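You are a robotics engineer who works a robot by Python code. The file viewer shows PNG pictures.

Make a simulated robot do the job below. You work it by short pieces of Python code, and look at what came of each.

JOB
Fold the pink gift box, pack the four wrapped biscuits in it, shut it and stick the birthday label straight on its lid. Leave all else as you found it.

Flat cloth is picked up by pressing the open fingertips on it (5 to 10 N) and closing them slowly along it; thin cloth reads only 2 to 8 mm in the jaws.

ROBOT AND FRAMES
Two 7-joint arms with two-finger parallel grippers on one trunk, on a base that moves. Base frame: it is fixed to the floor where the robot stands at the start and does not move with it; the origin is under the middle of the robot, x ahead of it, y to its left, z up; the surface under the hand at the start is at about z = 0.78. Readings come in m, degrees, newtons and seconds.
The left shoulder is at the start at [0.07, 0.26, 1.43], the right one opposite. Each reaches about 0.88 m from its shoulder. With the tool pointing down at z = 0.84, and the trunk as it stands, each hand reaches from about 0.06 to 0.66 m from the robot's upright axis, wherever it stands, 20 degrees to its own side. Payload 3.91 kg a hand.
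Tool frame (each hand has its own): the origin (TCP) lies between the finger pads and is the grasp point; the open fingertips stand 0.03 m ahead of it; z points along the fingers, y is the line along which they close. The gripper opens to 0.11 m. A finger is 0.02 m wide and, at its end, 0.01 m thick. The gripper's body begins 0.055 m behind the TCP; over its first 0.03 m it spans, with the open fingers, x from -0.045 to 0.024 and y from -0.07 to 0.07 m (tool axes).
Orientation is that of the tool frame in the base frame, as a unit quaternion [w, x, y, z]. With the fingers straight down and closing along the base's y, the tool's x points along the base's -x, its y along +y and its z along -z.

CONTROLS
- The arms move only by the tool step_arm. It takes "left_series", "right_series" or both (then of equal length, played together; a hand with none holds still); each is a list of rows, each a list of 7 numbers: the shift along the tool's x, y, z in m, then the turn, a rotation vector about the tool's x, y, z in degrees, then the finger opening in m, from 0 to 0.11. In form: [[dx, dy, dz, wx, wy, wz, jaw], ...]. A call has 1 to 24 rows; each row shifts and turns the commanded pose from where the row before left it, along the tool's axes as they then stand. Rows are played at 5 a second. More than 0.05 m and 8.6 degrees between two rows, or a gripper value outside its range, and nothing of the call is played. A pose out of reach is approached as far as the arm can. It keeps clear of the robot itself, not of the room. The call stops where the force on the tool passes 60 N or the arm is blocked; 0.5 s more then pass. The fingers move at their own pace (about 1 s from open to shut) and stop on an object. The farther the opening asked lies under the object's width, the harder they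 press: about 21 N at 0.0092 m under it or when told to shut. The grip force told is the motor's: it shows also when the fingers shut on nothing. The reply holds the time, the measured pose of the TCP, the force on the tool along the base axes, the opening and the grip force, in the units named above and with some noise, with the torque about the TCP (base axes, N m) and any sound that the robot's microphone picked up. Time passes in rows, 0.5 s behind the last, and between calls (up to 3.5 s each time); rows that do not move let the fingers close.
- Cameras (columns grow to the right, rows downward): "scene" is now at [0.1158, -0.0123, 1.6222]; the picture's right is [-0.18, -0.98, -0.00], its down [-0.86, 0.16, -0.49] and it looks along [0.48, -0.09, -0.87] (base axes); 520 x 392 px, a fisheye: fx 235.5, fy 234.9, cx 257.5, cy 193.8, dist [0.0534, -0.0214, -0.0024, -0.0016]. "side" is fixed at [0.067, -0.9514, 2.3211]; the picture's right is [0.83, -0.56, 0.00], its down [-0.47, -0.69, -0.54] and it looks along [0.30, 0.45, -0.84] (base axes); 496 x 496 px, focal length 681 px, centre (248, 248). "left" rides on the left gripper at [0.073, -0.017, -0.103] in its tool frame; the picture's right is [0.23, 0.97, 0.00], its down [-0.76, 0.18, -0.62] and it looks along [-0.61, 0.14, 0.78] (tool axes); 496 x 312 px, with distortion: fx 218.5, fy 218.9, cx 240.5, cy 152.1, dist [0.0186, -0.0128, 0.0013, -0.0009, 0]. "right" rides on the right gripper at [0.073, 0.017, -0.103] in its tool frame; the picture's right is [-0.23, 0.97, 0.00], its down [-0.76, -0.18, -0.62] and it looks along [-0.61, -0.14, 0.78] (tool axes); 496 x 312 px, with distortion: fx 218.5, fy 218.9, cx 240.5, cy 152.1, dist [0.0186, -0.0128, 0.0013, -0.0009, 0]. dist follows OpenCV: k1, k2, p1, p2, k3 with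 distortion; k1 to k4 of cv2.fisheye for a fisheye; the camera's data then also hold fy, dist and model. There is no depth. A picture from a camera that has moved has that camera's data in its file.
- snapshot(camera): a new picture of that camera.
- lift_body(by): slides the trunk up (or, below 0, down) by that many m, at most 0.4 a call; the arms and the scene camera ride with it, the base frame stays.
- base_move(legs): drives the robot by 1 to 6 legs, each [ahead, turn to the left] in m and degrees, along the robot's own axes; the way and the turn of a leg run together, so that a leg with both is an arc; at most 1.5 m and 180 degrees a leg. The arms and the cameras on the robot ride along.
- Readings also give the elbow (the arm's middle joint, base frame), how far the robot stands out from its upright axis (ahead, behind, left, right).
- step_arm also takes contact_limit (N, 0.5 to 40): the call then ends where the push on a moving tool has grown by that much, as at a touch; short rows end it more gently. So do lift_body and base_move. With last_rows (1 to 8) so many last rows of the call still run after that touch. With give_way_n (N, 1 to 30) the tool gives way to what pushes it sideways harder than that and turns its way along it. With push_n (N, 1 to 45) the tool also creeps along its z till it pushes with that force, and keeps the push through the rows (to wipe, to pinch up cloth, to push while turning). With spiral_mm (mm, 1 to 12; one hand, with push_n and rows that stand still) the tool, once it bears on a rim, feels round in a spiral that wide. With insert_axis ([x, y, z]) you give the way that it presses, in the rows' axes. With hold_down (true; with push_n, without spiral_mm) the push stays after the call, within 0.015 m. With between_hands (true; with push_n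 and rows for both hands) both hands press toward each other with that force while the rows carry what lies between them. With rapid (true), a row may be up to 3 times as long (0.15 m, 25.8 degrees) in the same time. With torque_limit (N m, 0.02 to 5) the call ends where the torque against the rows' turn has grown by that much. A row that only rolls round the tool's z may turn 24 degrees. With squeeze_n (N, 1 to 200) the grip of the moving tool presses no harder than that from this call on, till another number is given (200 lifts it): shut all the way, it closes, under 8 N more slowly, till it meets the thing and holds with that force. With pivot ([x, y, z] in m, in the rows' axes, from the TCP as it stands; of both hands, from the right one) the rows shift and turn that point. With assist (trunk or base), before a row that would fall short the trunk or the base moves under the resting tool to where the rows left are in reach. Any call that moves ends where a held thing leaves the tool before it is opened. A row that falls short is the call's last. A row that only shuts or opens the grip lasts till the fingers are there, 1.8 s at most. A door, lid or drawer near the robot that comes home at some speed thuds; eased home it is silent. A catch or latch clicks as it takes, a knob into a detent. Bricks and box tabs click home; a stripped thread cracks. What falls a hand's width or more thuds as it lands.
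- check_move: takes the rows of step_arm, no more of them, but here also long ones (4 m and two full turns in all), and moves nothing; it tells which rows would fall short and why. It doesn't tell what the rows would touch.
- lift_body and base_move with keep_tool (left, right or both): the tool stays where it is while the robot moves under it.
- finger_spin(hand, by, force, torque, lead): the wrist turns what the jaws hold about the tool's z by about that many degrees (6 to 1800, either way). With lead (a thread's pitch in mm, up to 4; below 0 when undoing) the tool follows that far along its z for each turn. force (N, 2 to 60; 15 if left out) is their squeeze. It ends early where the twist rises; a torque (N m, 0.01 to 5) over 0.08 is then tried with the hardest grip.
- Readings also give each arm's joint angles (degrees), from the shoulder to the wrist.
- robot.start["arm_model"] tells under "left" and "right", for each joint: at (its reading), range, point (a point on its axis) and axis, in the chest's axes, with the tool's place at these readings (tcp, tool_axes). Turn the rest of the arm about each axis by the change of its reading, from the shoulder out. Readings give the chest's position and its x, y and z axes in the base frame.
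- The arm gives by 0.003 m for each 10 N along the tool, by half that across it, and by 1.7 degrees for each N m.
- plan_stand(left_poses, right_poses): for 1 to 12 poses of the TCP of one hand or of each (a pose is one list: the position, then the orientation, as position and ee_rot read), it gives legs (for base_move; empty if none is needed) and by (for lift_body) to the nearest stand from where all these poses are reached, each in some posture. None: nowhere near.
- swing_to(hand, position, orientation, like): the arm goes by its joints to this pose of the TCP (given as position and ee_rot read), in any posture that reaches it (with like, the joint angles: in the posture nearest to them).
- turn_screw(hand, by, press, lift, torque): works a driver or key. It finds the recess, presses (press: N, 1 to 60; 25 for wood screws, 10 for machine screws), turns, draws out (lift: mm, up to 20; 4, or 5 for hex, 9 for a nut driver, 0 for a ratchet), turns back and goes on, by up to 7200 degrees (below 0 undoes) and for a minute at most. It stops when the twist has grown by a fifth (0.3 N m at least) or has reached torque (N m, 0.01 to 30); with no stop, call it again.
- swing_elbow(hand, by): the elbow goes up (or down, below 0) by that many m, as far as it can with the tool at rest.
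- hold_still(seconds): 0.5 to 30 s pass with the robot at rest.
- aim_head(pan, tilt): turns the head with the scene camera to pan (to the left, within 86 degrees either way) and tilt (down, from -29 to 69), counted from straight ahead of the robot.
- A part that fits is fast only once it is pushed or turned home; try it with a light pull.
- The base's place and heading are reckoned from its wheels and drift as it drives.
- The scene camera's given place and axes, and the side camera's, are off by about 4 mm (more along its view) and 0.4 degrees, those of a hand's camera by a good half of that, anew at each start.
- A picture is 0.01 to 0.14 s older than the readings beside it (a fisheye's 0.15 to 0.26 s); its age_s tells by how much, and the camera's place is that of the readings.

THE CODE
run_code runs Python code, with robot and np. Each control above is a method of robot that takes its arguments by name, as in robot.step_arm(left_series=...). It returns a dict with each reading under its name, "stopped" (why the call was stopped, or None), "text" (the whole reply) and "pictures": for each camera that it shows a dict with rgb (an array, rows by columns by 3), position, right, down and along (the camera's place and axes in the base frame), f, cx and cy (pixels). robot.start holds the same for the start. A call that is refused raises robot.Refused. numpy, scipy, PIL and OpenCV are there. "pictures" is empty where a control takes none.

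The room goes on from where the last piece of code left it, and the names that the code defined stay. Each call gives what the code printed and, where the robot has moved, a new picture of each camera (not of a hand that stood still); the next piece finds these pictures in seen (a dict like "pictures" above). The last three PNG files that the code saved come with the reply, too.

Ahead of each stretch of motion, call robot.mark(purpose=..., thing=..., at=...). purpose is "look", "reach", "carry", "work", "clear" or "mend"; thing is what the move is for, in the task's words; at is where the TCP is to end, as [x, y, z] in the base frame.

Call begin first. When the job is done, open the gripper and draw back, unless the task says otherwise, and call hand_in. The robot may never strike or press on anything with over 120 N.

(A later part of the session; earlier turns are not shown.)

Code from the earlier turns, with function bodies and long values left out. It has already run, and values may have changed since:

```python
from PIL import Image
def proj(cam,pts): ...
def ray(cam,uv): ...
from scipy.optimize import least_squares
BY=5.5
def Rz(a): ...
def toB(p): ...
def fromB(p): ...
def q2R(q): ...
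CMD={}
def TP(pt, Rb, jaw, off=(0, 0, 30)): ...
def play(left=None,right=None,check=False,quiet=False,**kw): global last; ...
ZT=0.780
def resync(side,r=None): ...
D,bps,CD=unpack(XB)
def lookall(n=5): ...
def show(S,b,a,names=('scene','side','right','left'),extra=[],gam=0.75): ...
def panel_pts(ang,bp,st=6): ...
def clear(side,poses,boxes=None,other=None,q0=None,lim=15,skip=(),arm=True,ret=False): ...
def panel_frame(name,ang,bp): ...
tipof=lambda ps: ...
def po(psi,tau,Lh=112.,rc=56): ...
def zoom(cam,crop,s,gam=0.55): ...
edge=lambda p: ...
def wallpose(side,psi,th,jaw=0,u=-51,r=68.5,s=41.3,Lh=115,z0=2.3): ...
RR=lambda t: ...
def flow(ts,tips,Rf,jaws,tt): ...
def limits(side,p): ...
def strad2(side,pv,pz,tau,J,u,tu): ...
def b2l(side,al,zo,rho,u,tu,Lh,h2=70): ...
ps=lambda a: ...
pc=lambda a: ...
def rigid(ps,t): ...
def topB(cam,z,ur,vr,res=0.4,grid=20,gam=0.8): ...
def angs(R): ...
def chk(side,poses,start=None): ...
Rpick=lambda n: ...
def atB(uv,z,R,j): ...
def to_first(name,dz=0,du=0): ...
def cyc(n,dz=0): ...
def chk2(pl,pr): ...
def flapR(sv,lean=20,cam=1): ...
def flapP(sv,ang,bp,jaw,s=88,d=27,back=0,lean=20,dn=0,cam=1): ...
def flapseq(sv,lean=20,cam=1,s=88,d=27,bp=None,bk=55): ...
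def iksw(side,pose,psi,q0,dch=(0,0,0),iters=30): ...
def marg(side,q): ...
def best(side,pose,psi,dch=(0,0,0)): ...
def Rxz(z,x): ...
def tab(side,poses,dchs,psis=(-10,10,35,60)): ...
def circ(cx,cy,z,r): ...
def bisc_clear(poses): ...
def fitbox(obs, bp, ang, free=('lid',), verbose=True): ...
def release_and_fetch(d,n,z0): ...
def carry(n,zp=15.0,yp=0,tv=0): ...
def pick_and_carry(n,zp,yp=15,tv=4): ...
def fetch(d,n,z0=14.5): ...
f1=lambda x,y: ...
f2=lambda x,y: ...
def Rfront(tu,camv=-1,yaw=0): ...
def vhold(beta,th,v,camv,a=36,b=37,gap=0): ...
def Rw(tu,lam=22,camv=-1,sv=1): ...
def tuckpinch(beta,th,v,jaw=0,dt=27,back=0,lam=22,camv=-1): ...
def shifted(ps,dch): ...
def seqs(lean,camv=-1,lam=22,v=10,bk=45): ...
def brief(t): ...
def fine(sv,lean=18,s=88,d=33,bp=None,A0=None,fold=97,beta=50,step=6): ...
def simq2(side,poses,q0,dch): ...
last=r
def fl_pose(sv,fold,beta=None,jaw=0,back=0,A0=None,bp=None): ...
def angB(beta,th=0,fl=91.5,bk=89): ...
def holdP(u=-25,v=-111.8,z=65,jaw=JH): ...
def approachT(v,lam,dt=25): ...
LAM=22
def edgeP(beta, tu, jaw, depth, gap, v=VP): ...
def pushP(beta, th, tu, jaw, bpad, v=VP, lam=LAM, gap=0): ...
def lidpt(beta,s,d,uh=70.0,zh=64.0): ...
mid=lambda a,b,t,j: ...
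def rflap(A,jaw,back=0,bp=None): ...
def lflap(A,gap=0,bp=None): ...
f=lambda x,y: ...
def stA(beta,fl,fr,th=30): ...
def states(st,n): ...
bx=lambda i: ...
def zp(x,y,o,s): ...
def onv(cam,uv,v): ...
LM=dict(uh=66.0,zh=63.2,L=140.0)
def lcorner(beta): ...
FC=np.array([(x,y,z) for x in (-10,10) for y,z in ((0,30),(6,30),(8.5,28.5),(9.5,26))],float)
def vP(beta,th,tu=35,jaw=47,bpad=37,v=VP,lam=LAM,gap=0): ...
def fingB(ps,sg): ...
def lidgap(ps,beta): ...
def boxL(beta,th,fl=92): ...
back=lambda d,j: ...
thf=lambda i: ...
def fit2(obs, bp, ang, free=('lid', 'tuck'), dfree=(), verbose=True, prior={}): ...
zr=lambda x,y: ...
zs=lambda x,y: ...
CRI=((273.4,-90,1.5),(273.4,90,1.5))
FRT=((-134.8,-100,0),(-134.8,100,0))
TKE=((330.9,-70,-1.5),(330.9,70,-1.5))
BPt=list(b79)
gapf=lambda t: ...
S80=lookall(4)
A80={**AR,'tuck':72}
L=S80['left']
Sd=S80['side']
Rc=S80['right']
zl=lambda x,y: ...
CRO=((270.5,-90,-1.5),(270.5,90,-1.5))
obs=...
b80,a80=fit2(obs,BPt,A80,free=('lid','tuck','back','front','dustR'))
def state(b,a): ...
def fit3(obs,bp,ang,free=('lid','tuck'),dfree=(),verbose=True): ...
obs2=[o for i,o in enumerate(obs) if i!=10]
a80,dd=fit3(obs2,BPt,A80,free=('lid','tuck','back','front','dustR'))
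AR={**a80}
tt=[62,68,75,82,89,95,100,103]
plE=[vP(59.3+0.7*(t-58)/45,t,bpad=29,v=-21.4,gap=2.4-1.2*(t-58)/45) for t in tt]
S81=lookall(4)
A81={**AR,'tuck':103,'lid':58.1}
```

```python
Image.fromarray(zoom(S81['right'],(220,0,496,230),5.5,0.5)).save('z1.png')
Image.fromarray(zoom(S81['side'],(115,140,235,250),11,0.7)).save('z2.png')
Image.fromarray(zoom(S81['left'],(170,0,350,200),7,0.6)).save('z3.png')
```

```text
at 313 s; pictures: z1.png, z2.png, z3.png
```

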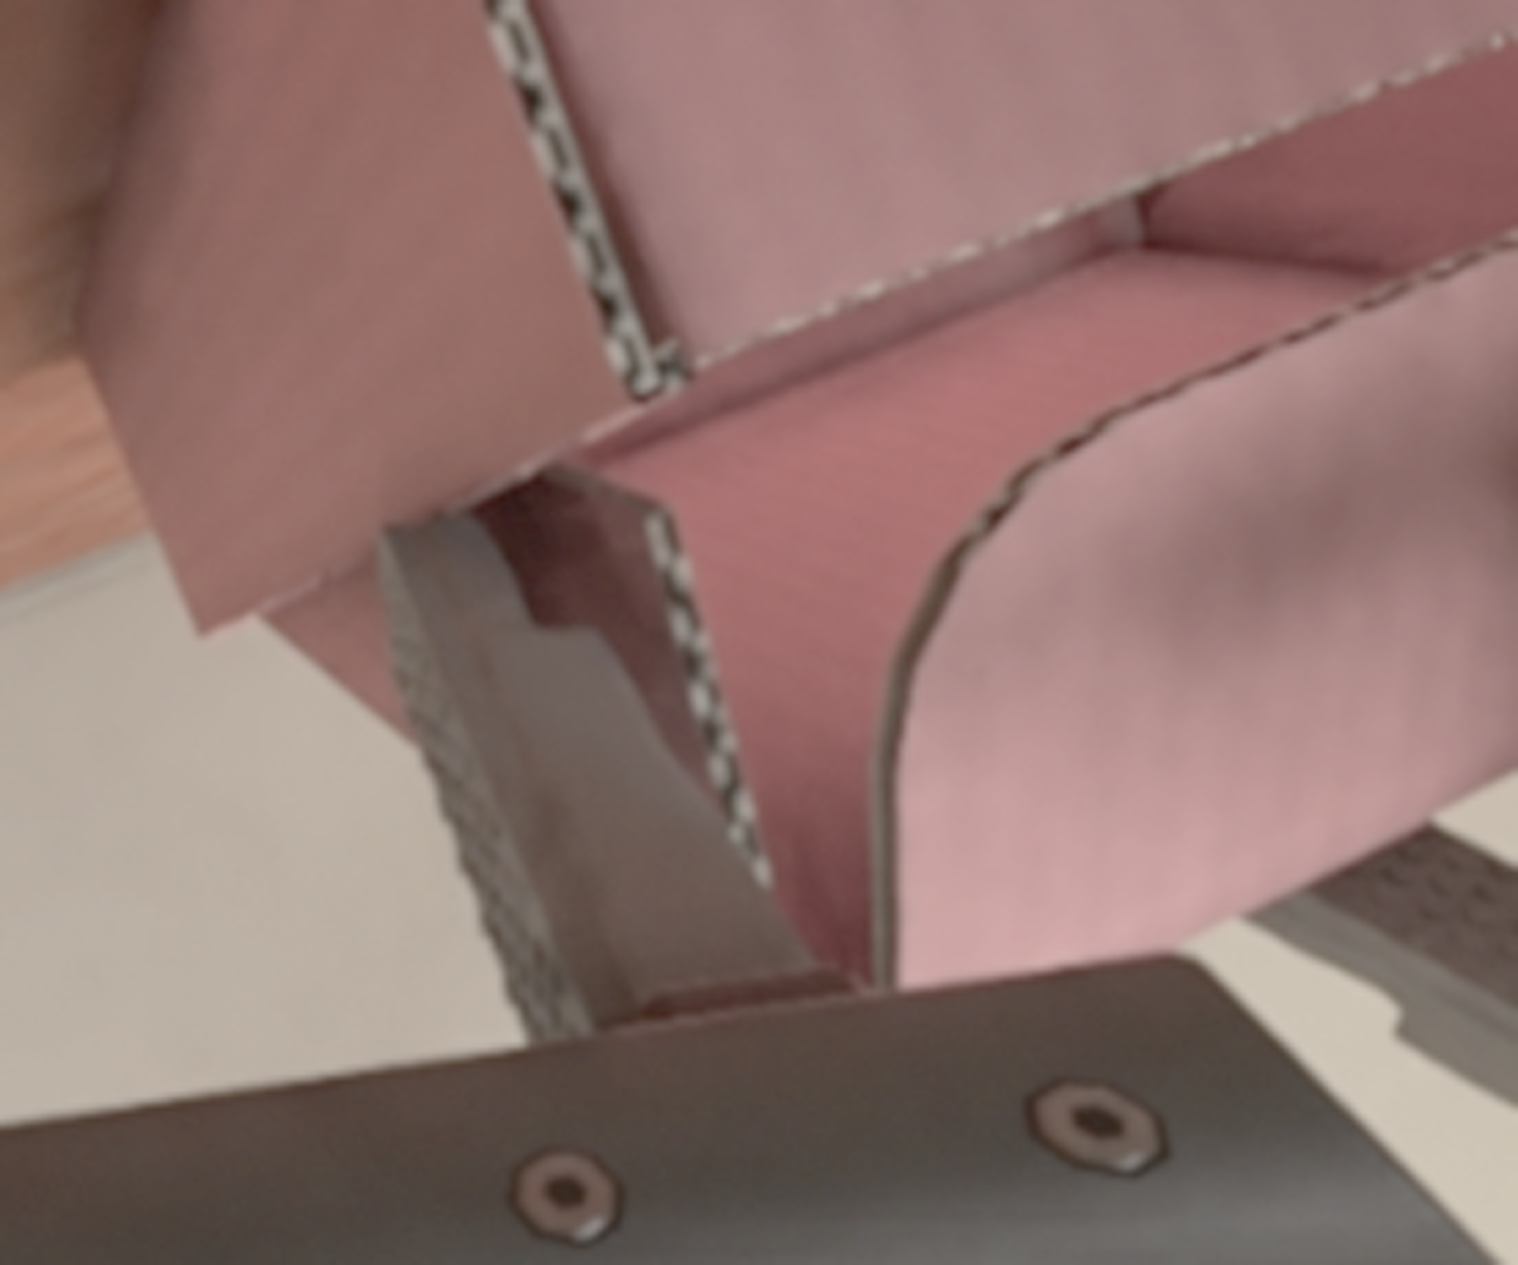

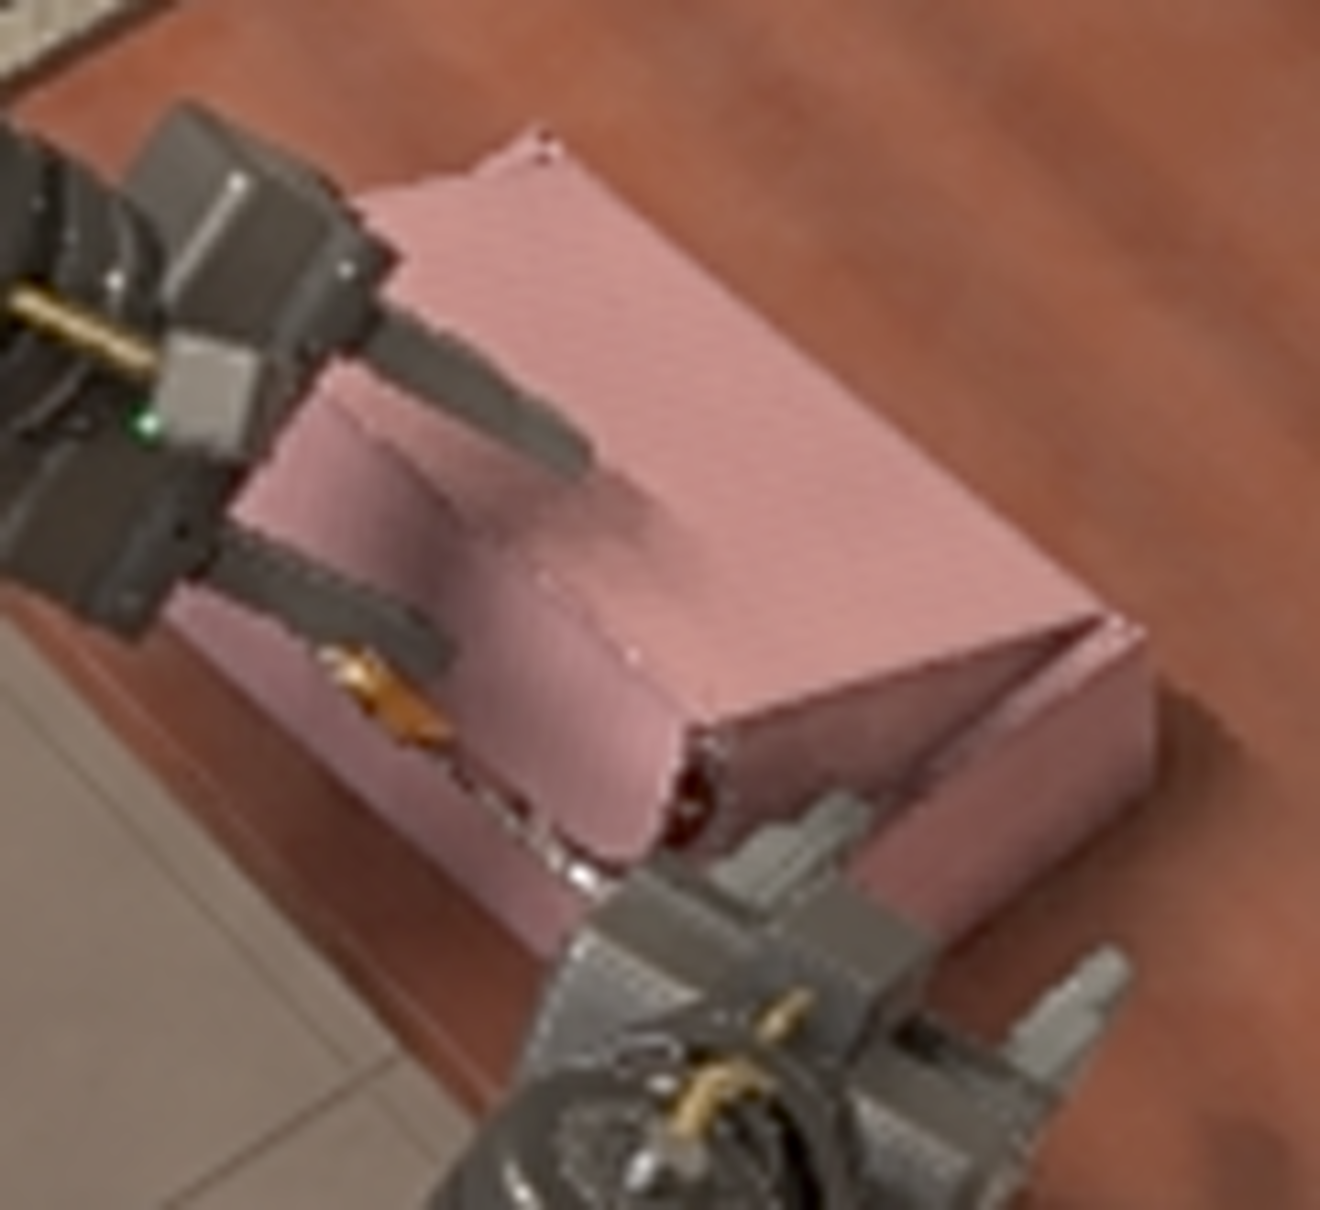

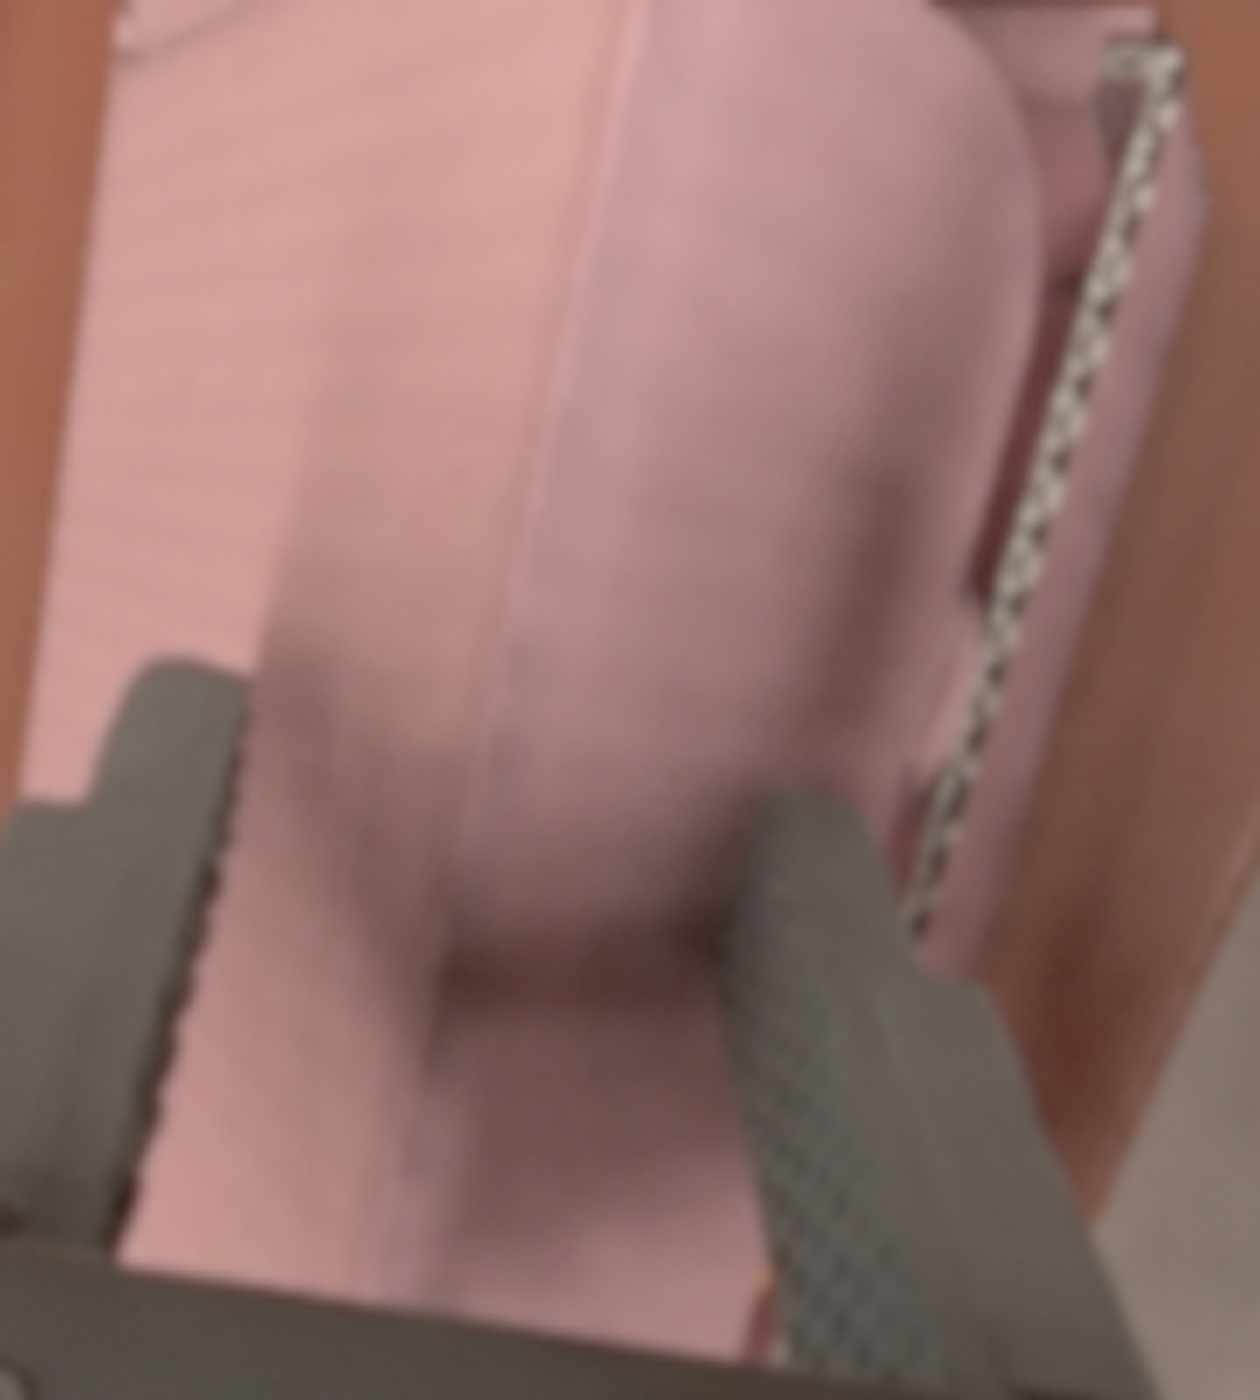

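```python
L=S81['left'];Sd=S81['side'];Rc=S81['right']
def line_uz(pairs,v=-50):
    # each: cam, two pixels on a line that runs along v -> (u,z) where the planes meet
    A=[];b=[]
    for cam,p,q in pairs:
        d=(ray(cam,p)[0]+ray(cam,q)[0])@Rz(BY); o=toB(cam['position'])*1000
        n=np.array([-d[2],d[0]]); n/=np.linalg.norm(n); A.append(n); b.append(n@o[[0,2]])
    return np.linalg.lstsq(np.array(A),np.array(b),rcond=None)[0]
print('cams',np.round(toB(L['position'])*1000),np.round(toB(Rc['position'])*1000))
te=line_uz([(Rc,zr(1200,385),zr(1450,274)),(L,zl(1015,420),zl(945,660))]); print('tuck edge (outer)',te)
fw=line_uz([(Rc,zr(900,280),zr(1400,75)),(L,zl(1112,190),zl(965,690))]); print('front wall top, inner edge',fw)
fo=line_uz([(Rc,zr(900,275),zr(1400,70)),(L,zl(1148,190),zl(995,690))]); print('front wall top, outer edge',fo)
cr=line_uz([(Rc,zr(1250,905),zr(1510,775)),(L,zl(635,50),zl(480,780))]); print('crease',cr)
print('radius of the edge',np.linalg.norm(te-[69.9,64.5]),'wall',69.9-fw[0],'a',np.degrees(np.arctan2(-(te-cr)[0],(te-cr)[1])),np.linalg.norm(te-cr))
obs=[(Rc,'dustR',(248.7,-155.9,0),zr(660,512)),(Rc,'tuck',TKE,zr(1200,385)),(Rc,'tuck',TKE,zr(1450,274)),(Rc,'tuck',((280,-97.6,-1.5),(305,-97.6,-1.5)),zr(895,950)),
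 (Rc,'tuck',((274.4,-90,-1.5),(274.4,90,-1.5)),zr(1250,905)),(Sd,'lid',(273.4,-102.5,-1.5),zs(712,733)),(L,'tuck',TKE,zl(1015,420)),(L,'tuck',TKE,zl(945,660)),(L,'tuck',((274.4,-90,-1.5),(274.4,90,-1.5)),zl(635,50))]
a81,dd=fit3(obs,BPt,A81,free=('lid','tuck','dustR')); state(BPt,a81)
```

```text
cams [-117.  -38.  248.] [-153. -169.   70.]
tuck edge (outer) [-74.4076173   78.93035242]
front wall top, inner edge [-73.75343871  63.53926733]
front wall top, outer edge [-77.20549273  63.50727946]
crease [-51.2713661  130.93322969]
radius of the edge 145.0273197729339 wall 143.65343871421805 a 156.0155613247864 56.91735555700704
{'lid': 59.1, 'tuck': 96.9, 'dustR': 89.2} {} beta 61.0 res [[0.1, 0.1], [0.2, 0.0], [0.0, 0.0], [-1.0, 0.0], [-0.8, 0.0], [0.6, -1.6], [-0.1, 0.0], [0.0, 0.0], [1.0, 0.0]]
  corner [-51.3   0.  131.5] edge [-73.   -0.   78.2]
lid [69.9  0.  64.5]; lid [-51.3   0.  131.5]; tuck [-73.   -0.   78.2]; front [-76.8  -0.   64.2]; 
lower finger in tuck frame [[30.0, -11.6, -0.9], [35.1, -11.6, -4.2], [36.4, -11.0, -6.7], [36.0, -10.1, -9.2], [26.1, -30.2, -7.2]]
upper finger in lid frame [[-23.5, -11.8, -13.0], [-26.2, -11.9, -18.4], [-26.0, -11.3, -21.2], [-24.4, -10.4, -23.2], [-16.9, -30.4, -16.1]]
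at 313 s; pictures: none, as the robot has not moved
```

```python
AR={**a81}; resync('left')
def vQ(be,th,tu=35,J=47,bc=30,v=-21.0,gap=-0.6):
    # lower pad's leading corner at bc along the tuck
    R=Rw(tu,LAM); a=np.radians(be+th); t=np.array([-np.sin(a),0,np.cos(a)])
    return vP(be,th,tu,J,bpad=bc+10*(R[:,0]@t),v=v,gap=gap)
print(np.round(tipof(CMD['left']),1),np.round(tipof(vQ(61,96.9)),1))
seq=[(61,100,35),(61.5,104,35),(63,105.5,34.5),(65,105.5,33.5),(67,105.5,32),(69,105.5,30.5),(71,105,29),(72.3,104.5,28)]
plF=[vQ(*s) for s in seq]
for s,p in zip(seq,plF): print(s,np.round(lidgap(p,s[0]),1),np.round(fingB(p,1)[:4,[0,2]],1).tolist())
print(limits('left',plF)); print(chk('left',plF))
clear('left',plF,lambda i:panel_pts(stA(seq[i][0],90,90,seq[i][1]),BPt),lim=15);
```

```text
[-46.1 -21.2 120.8] [-46.3 -21.  120.7]
(61, 100, 35) [11.  24.9] [[-61.9, 103.6], [-66.8, 100.1], [-69.6, 99.8], [-71.8, 101.2]]
(61.5, 104, 35) [11.2 27.4] [[-60.2, 101.8], [-65.1, 98.3], [-68.0, 98.0], [-70.1, 99.4]]
(63, 105.5, 34.5) [10.7 29.6] [[-60.4, 98.2], [-65.3, 94.8], [-68.2, 94.5], [-70.3, 95.8]]
(65, 105.5, 33.5) [ 9.4 31.7] [[-61.5, 93.6], [-66.5, 90.3], [-69.3, 90.1], [-71.4, 91.4]]
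(67, 105.5, 32) [ 7.9 34.1] [[-62.4, 89.0], [-67.5, 85.8], [-70.3, 85.7], [-72.4, 87.1]]
(69, 105.5, 30.5) [ 6.1 36.4] [[-63.2, 84.4], [-68.3, 81.3], [-71.2, 81.2], [-73.2, 82.7]]
(71, 105, 29) [ 4.2 38.3] [[-64.0, 79.7], [-69.3, 76.8], [-72.2, 76.8], [-74.2, 78.4]]
(72.3, 104.5, 28) [ 2.9 39.5] [[-64.6, 76.7], [-69.9, 73.9], [-72.8, 73.9], [-74.7, 75.5]]
left 8 rows, max step 0.005 m 1.5 deg
True
every row is in reach
left 8 rows; near: f+/tuck 2@7, f-/lid 3@7, f+/front 10@7, F+/tuck 11@7
   q end [  9  -8 -25  85  -5 -62 120] min margin 15 max err 0.0000
at 313 s; pictures: scene, side
```

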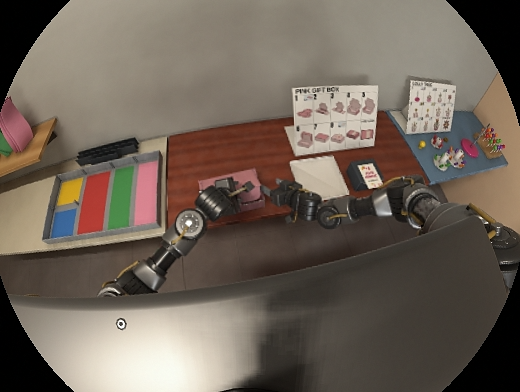

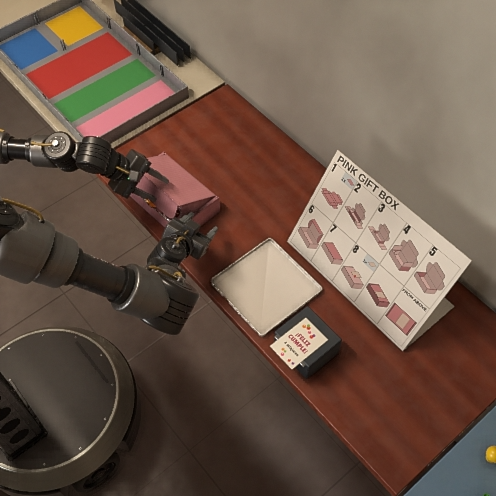

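```python
seq=[(61,100,35),(61.5,104,35),(63,105.5,34.5),(65,105.5,33.5),(67,105.5,32),(69,105.5,30.5),(71,105,29),(73,104.5,27.5),(74,104,26.7)]
plF=[vQ(*s) for s in seq]; print(np.round(lidgap(plF[-1],74),1))
robot.mark(purpose='work',thing='pink gift box (guide the tuck flap in behind the front wall)',at=[float(x) for x in plF[-1][0]])
r=play(plF,None,contact_limit=9)
S82=lookall(4); A82={**AR,'tuck':104,'lid':72.1}; show(S82,BPt,A82)
```

```text
[ 1.  40.9]
t 315.6 stopped: None
  left tip [-45.4 -22.2  86.1] err [ 0.4 -1.1 -0.7] [-0.3 -0.4 -0.2] F [-4.4  0.3  4.9] T [ 0.03 -0.12 -0.04] gap 0.0494 4.2 q [ 16   1 -37  83 -18 -59 147]
  right tip [ -13.4 -146.4   65.4] err [ 0.   0.2 -0.1] [ 0.1 -0.2  0. ] F [-0.7 -5.5 26.7] T [ 1.03 -0.24 -0.01] gap 0.0636 0.3 q [  41   32 -105   79   30  -24   79]
  > left joints allow a turn about the tool's z of: [360.0, -40.0]
  > stops so far: 1, the hardest at 81 N
at 316 s; pictures: scene, left, side, o_right.png, o_left.png, o_fix.png
```

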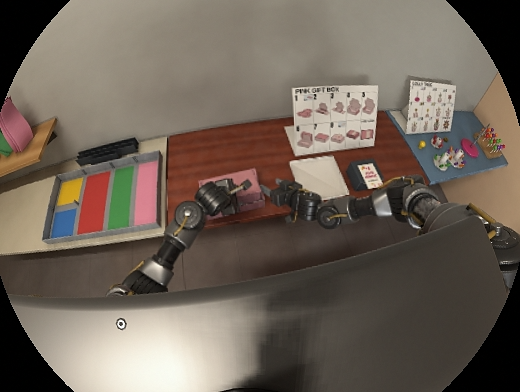

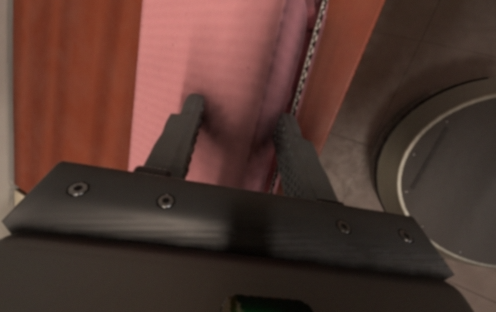

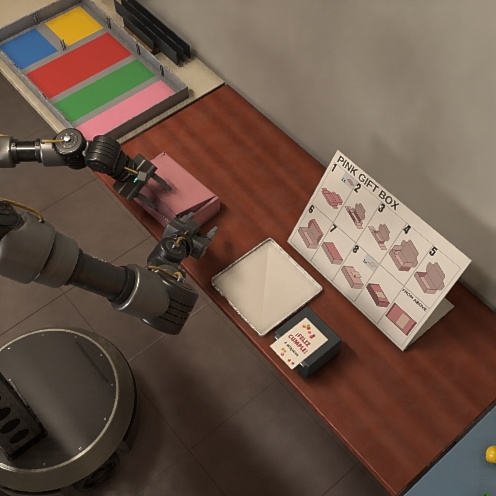

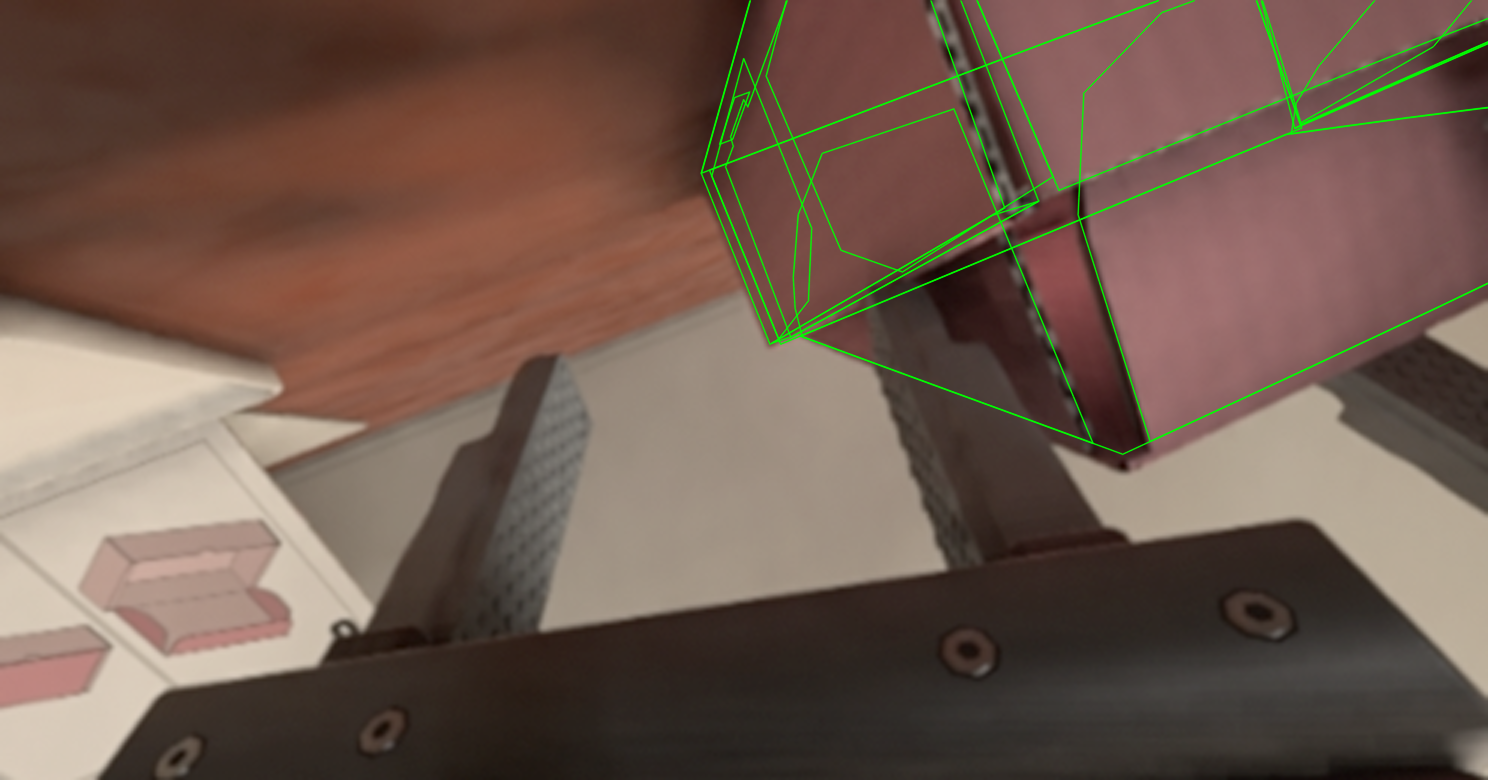

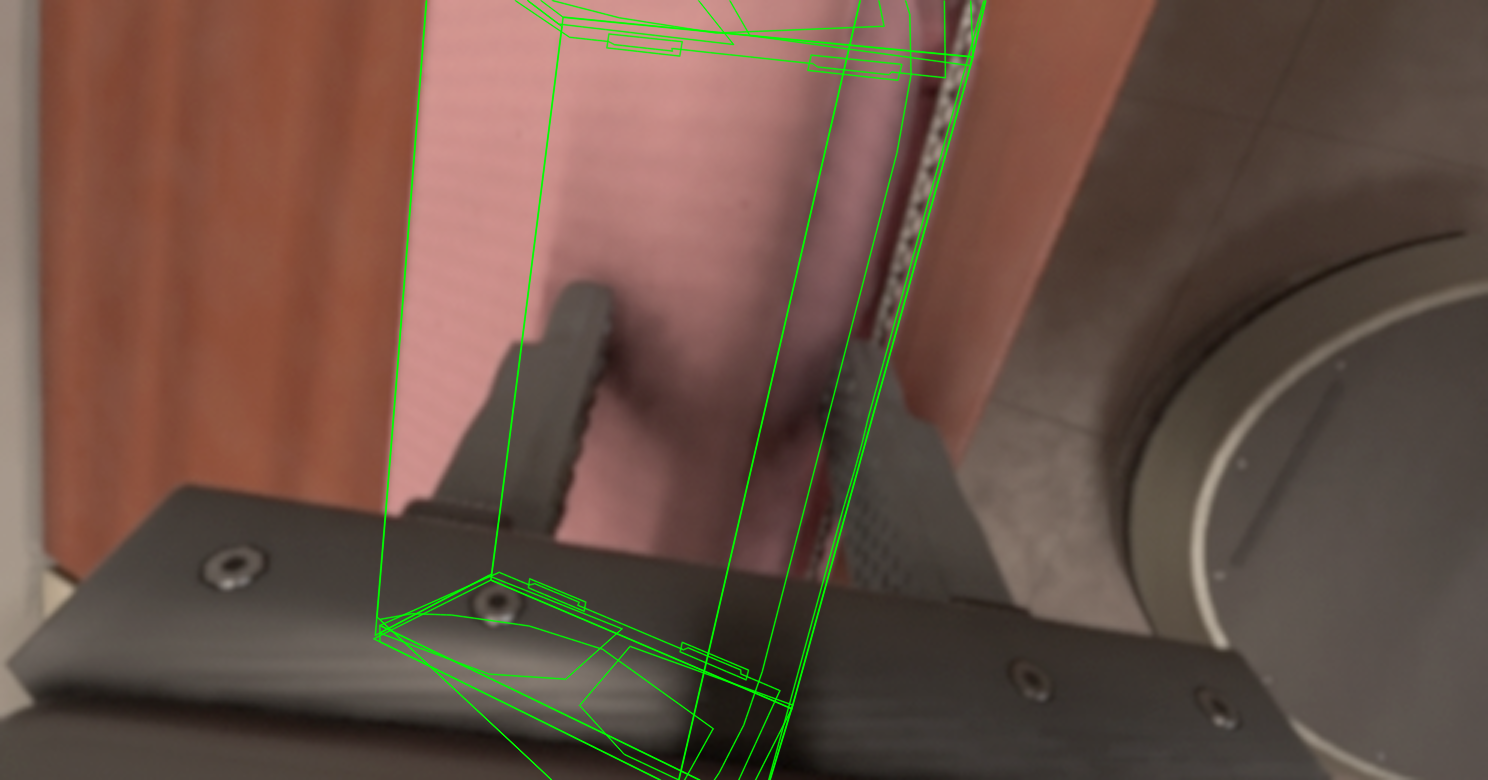

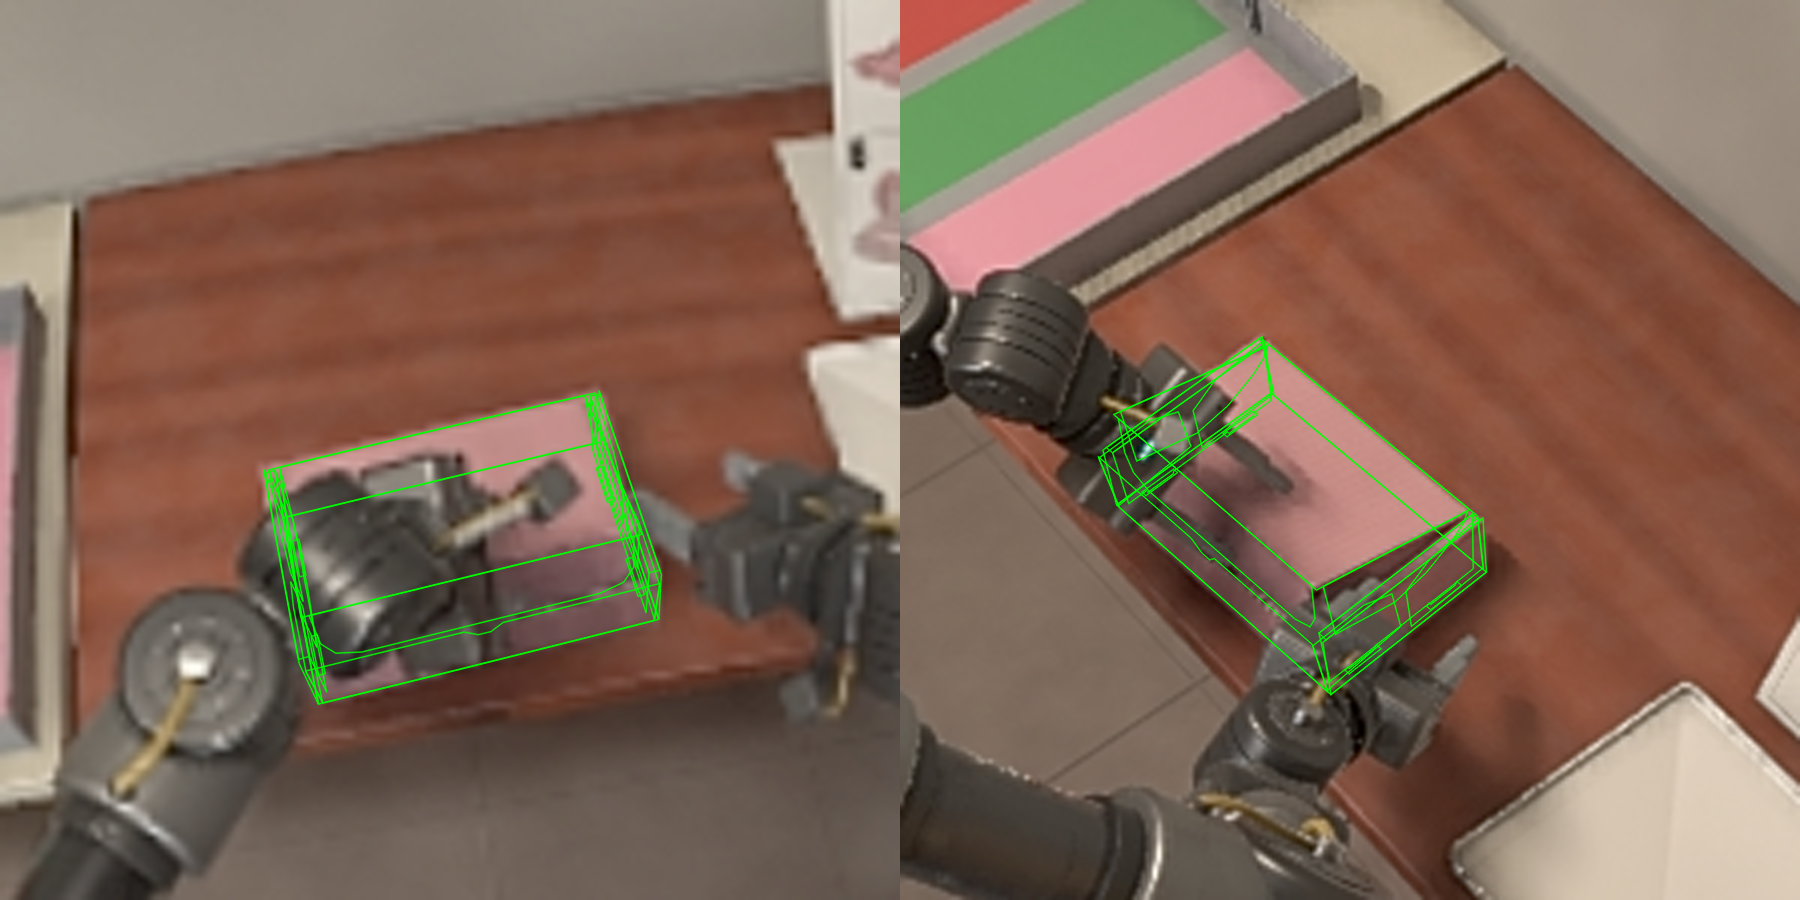

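```python
resync('left')
def uP(be,s,tu,J,v,gap=0,lam=LAM):
    R=Rw(tu,lam); p=lidpt(be,s,-1.5-gap,LM['uh'],LM['zh']); b=np.radians(be); n=np.array([np.cos(b),0,np.sin(b)])
    pad=np.array([-10,-J/2,30.]); C=FC*[1,-1,1]+[0,-J/2,0]; lift=-((C-pad)@R.T@n).min()
    return TP(np.array([p[0],v,p[1]])+n*lift,R,J,off=pad)
pm=(np.array(last['left_position']),q2R(last['left_ee_rot']),last['left_finger_gap'])
c=fingB(pm,-1)[0]; print(c, lidgap(pm,73.5))
s0=np.hypot(c[0]-LM['uh'],c[2]-LM['zh']); be0=np.degrees(np.arctan2(LM['uh']-c[0],c[2]-LM['zh']-1.6)); print(s0,be0)
seq=[(be0+0.4,25,52),(be0+0.8,22.5,56),(be0+1.3,20,60),(be0+2,18,64),(77,17,64),(80,16.5,64),(83,16,64),(86,16,64),(88,16,64),(89.5,16,64),(90.5,16,64)]
plG=[uP(b,s0,tu,J,c[1]) for b,tu,J in seq]
for s,p in zip(seq,plG): print(np.round(s,1),np.round(fingB(p,-1)[0],1),np.round(fingB(p,1)[[0,2],:][:,[0,2]],1).tolist())
print(limits('left',plG)); print(chk('left',plG))
clear('left',plG,lambda i:panel_pts(stA(seq[i][0],90,90,97),BPt),lim=15);
```

```text
[-21.62819233 -13.01135908  93.97861611] (np.float64(0.7692677888716482), np.float64(42.368583581005325))
96.15819673340265 73.05976333959109
[73.5 25.  52. ] [-21.9 -13.   93.3] [[-69.0, 71.3], [-77.3, 69.0]]
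[73.9 22.5 56. ] [-22.1 -13.   92.7] [[-73.8, 71.2], [-82.2, 69.3]]
[74.4 20.  60. ] [-22.3 -13.   91.9] [[-78.7, 71.3], [-87.1, 69.7]]
[75.1 18.  64. ] [-22.6 -13.   90.7] [[-83.5, 71.0], [-92.0, 69.7]]
[77 17 64] [-23.5 -13.   87.6] [[-84.7, 68.9], [-93.2, 67.7]]
[80.  16.5 64. ] [-24.5 -13.   82.7] [[-85.9, 64.5], [-94.4, 63.4]]
[83 16 64] [-25.4 -13.   77.7] [[-86.9, 60.1], [-95.4, 59.1]]
[86 16 64] [-25.9 -13.   72.7] [[-87.4, 55.1], [-96.0, 54.1]]
[88 16 64] [-26.1 -13.   69.4] [[-87.7, 51.7], [-96.2, 50.7]]
[89.5 16.  64. ] [-26.2 -13.   66.8] [[-87.8, 49.2], [-96.3, 48.2]]
[90.5 16.  64. ] [-26.3 -13.   65.2] [[-87.8, 47.5], [-96.3, 46.5]]
left 11 rows, max step 0.005 m 2.5 deg
True
every row is in reach
left 11 rows; near: f-/lid 2@10, f+/tuck 3@0, f+/front 4@0, F+/tuck 12@0
   q end [ 11 -14 -15  76 -14 -68 121] min margin 9 max err 0.0000
at 316 s; pictures: scene, side
```

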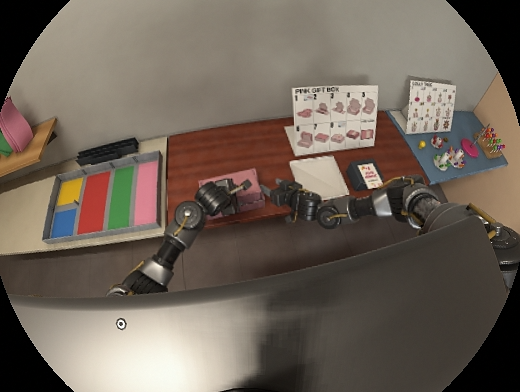

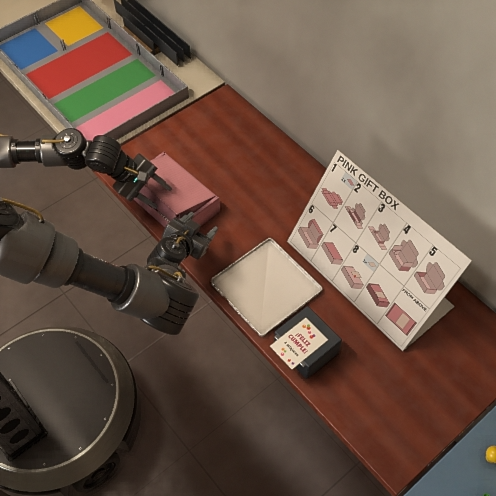

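```python
robot.mark(purpose='work',thing='pink gift box (press the lid shut)',at=[float(x) for x in plG[-1][0]])
r=play(plG,None,contact_limit=13)
S83=lookall(4); A83={**AR,'tuck':92,'lid':88.1}; show(S83,BPt,A83)
```

```text
t 319.4 stopped: None
  left tip [-53.9 -21.3  61.2] err [3.9 1.  1.2] [-0.1 -0.5  0.3] F [-0.6  0.2  2.5] T [ 0.01 -0.12  0.02] gap 0.0643 0.3 q [ 16  -6 -24  75 -29 -64 146]
  right tip [ -13.3 -146.4   65.3] err [ 0.2  0.2 -0.2] [ 0.2 -0.2  0.2] F [-1.  -4.9 27.4] T [ 1.03 -0.26  0.  ] gap 0.0638 0.6 q [  41   32 -105   79   30  -23   79]
  > left joints allow a turn about the tool's z of: [360.0, -10.0]
  > stops so far: 1, the hardest at 81 N
at 319 s; pictures: scene, left, side, o_right.png, o_left.png, o_fix.png
```

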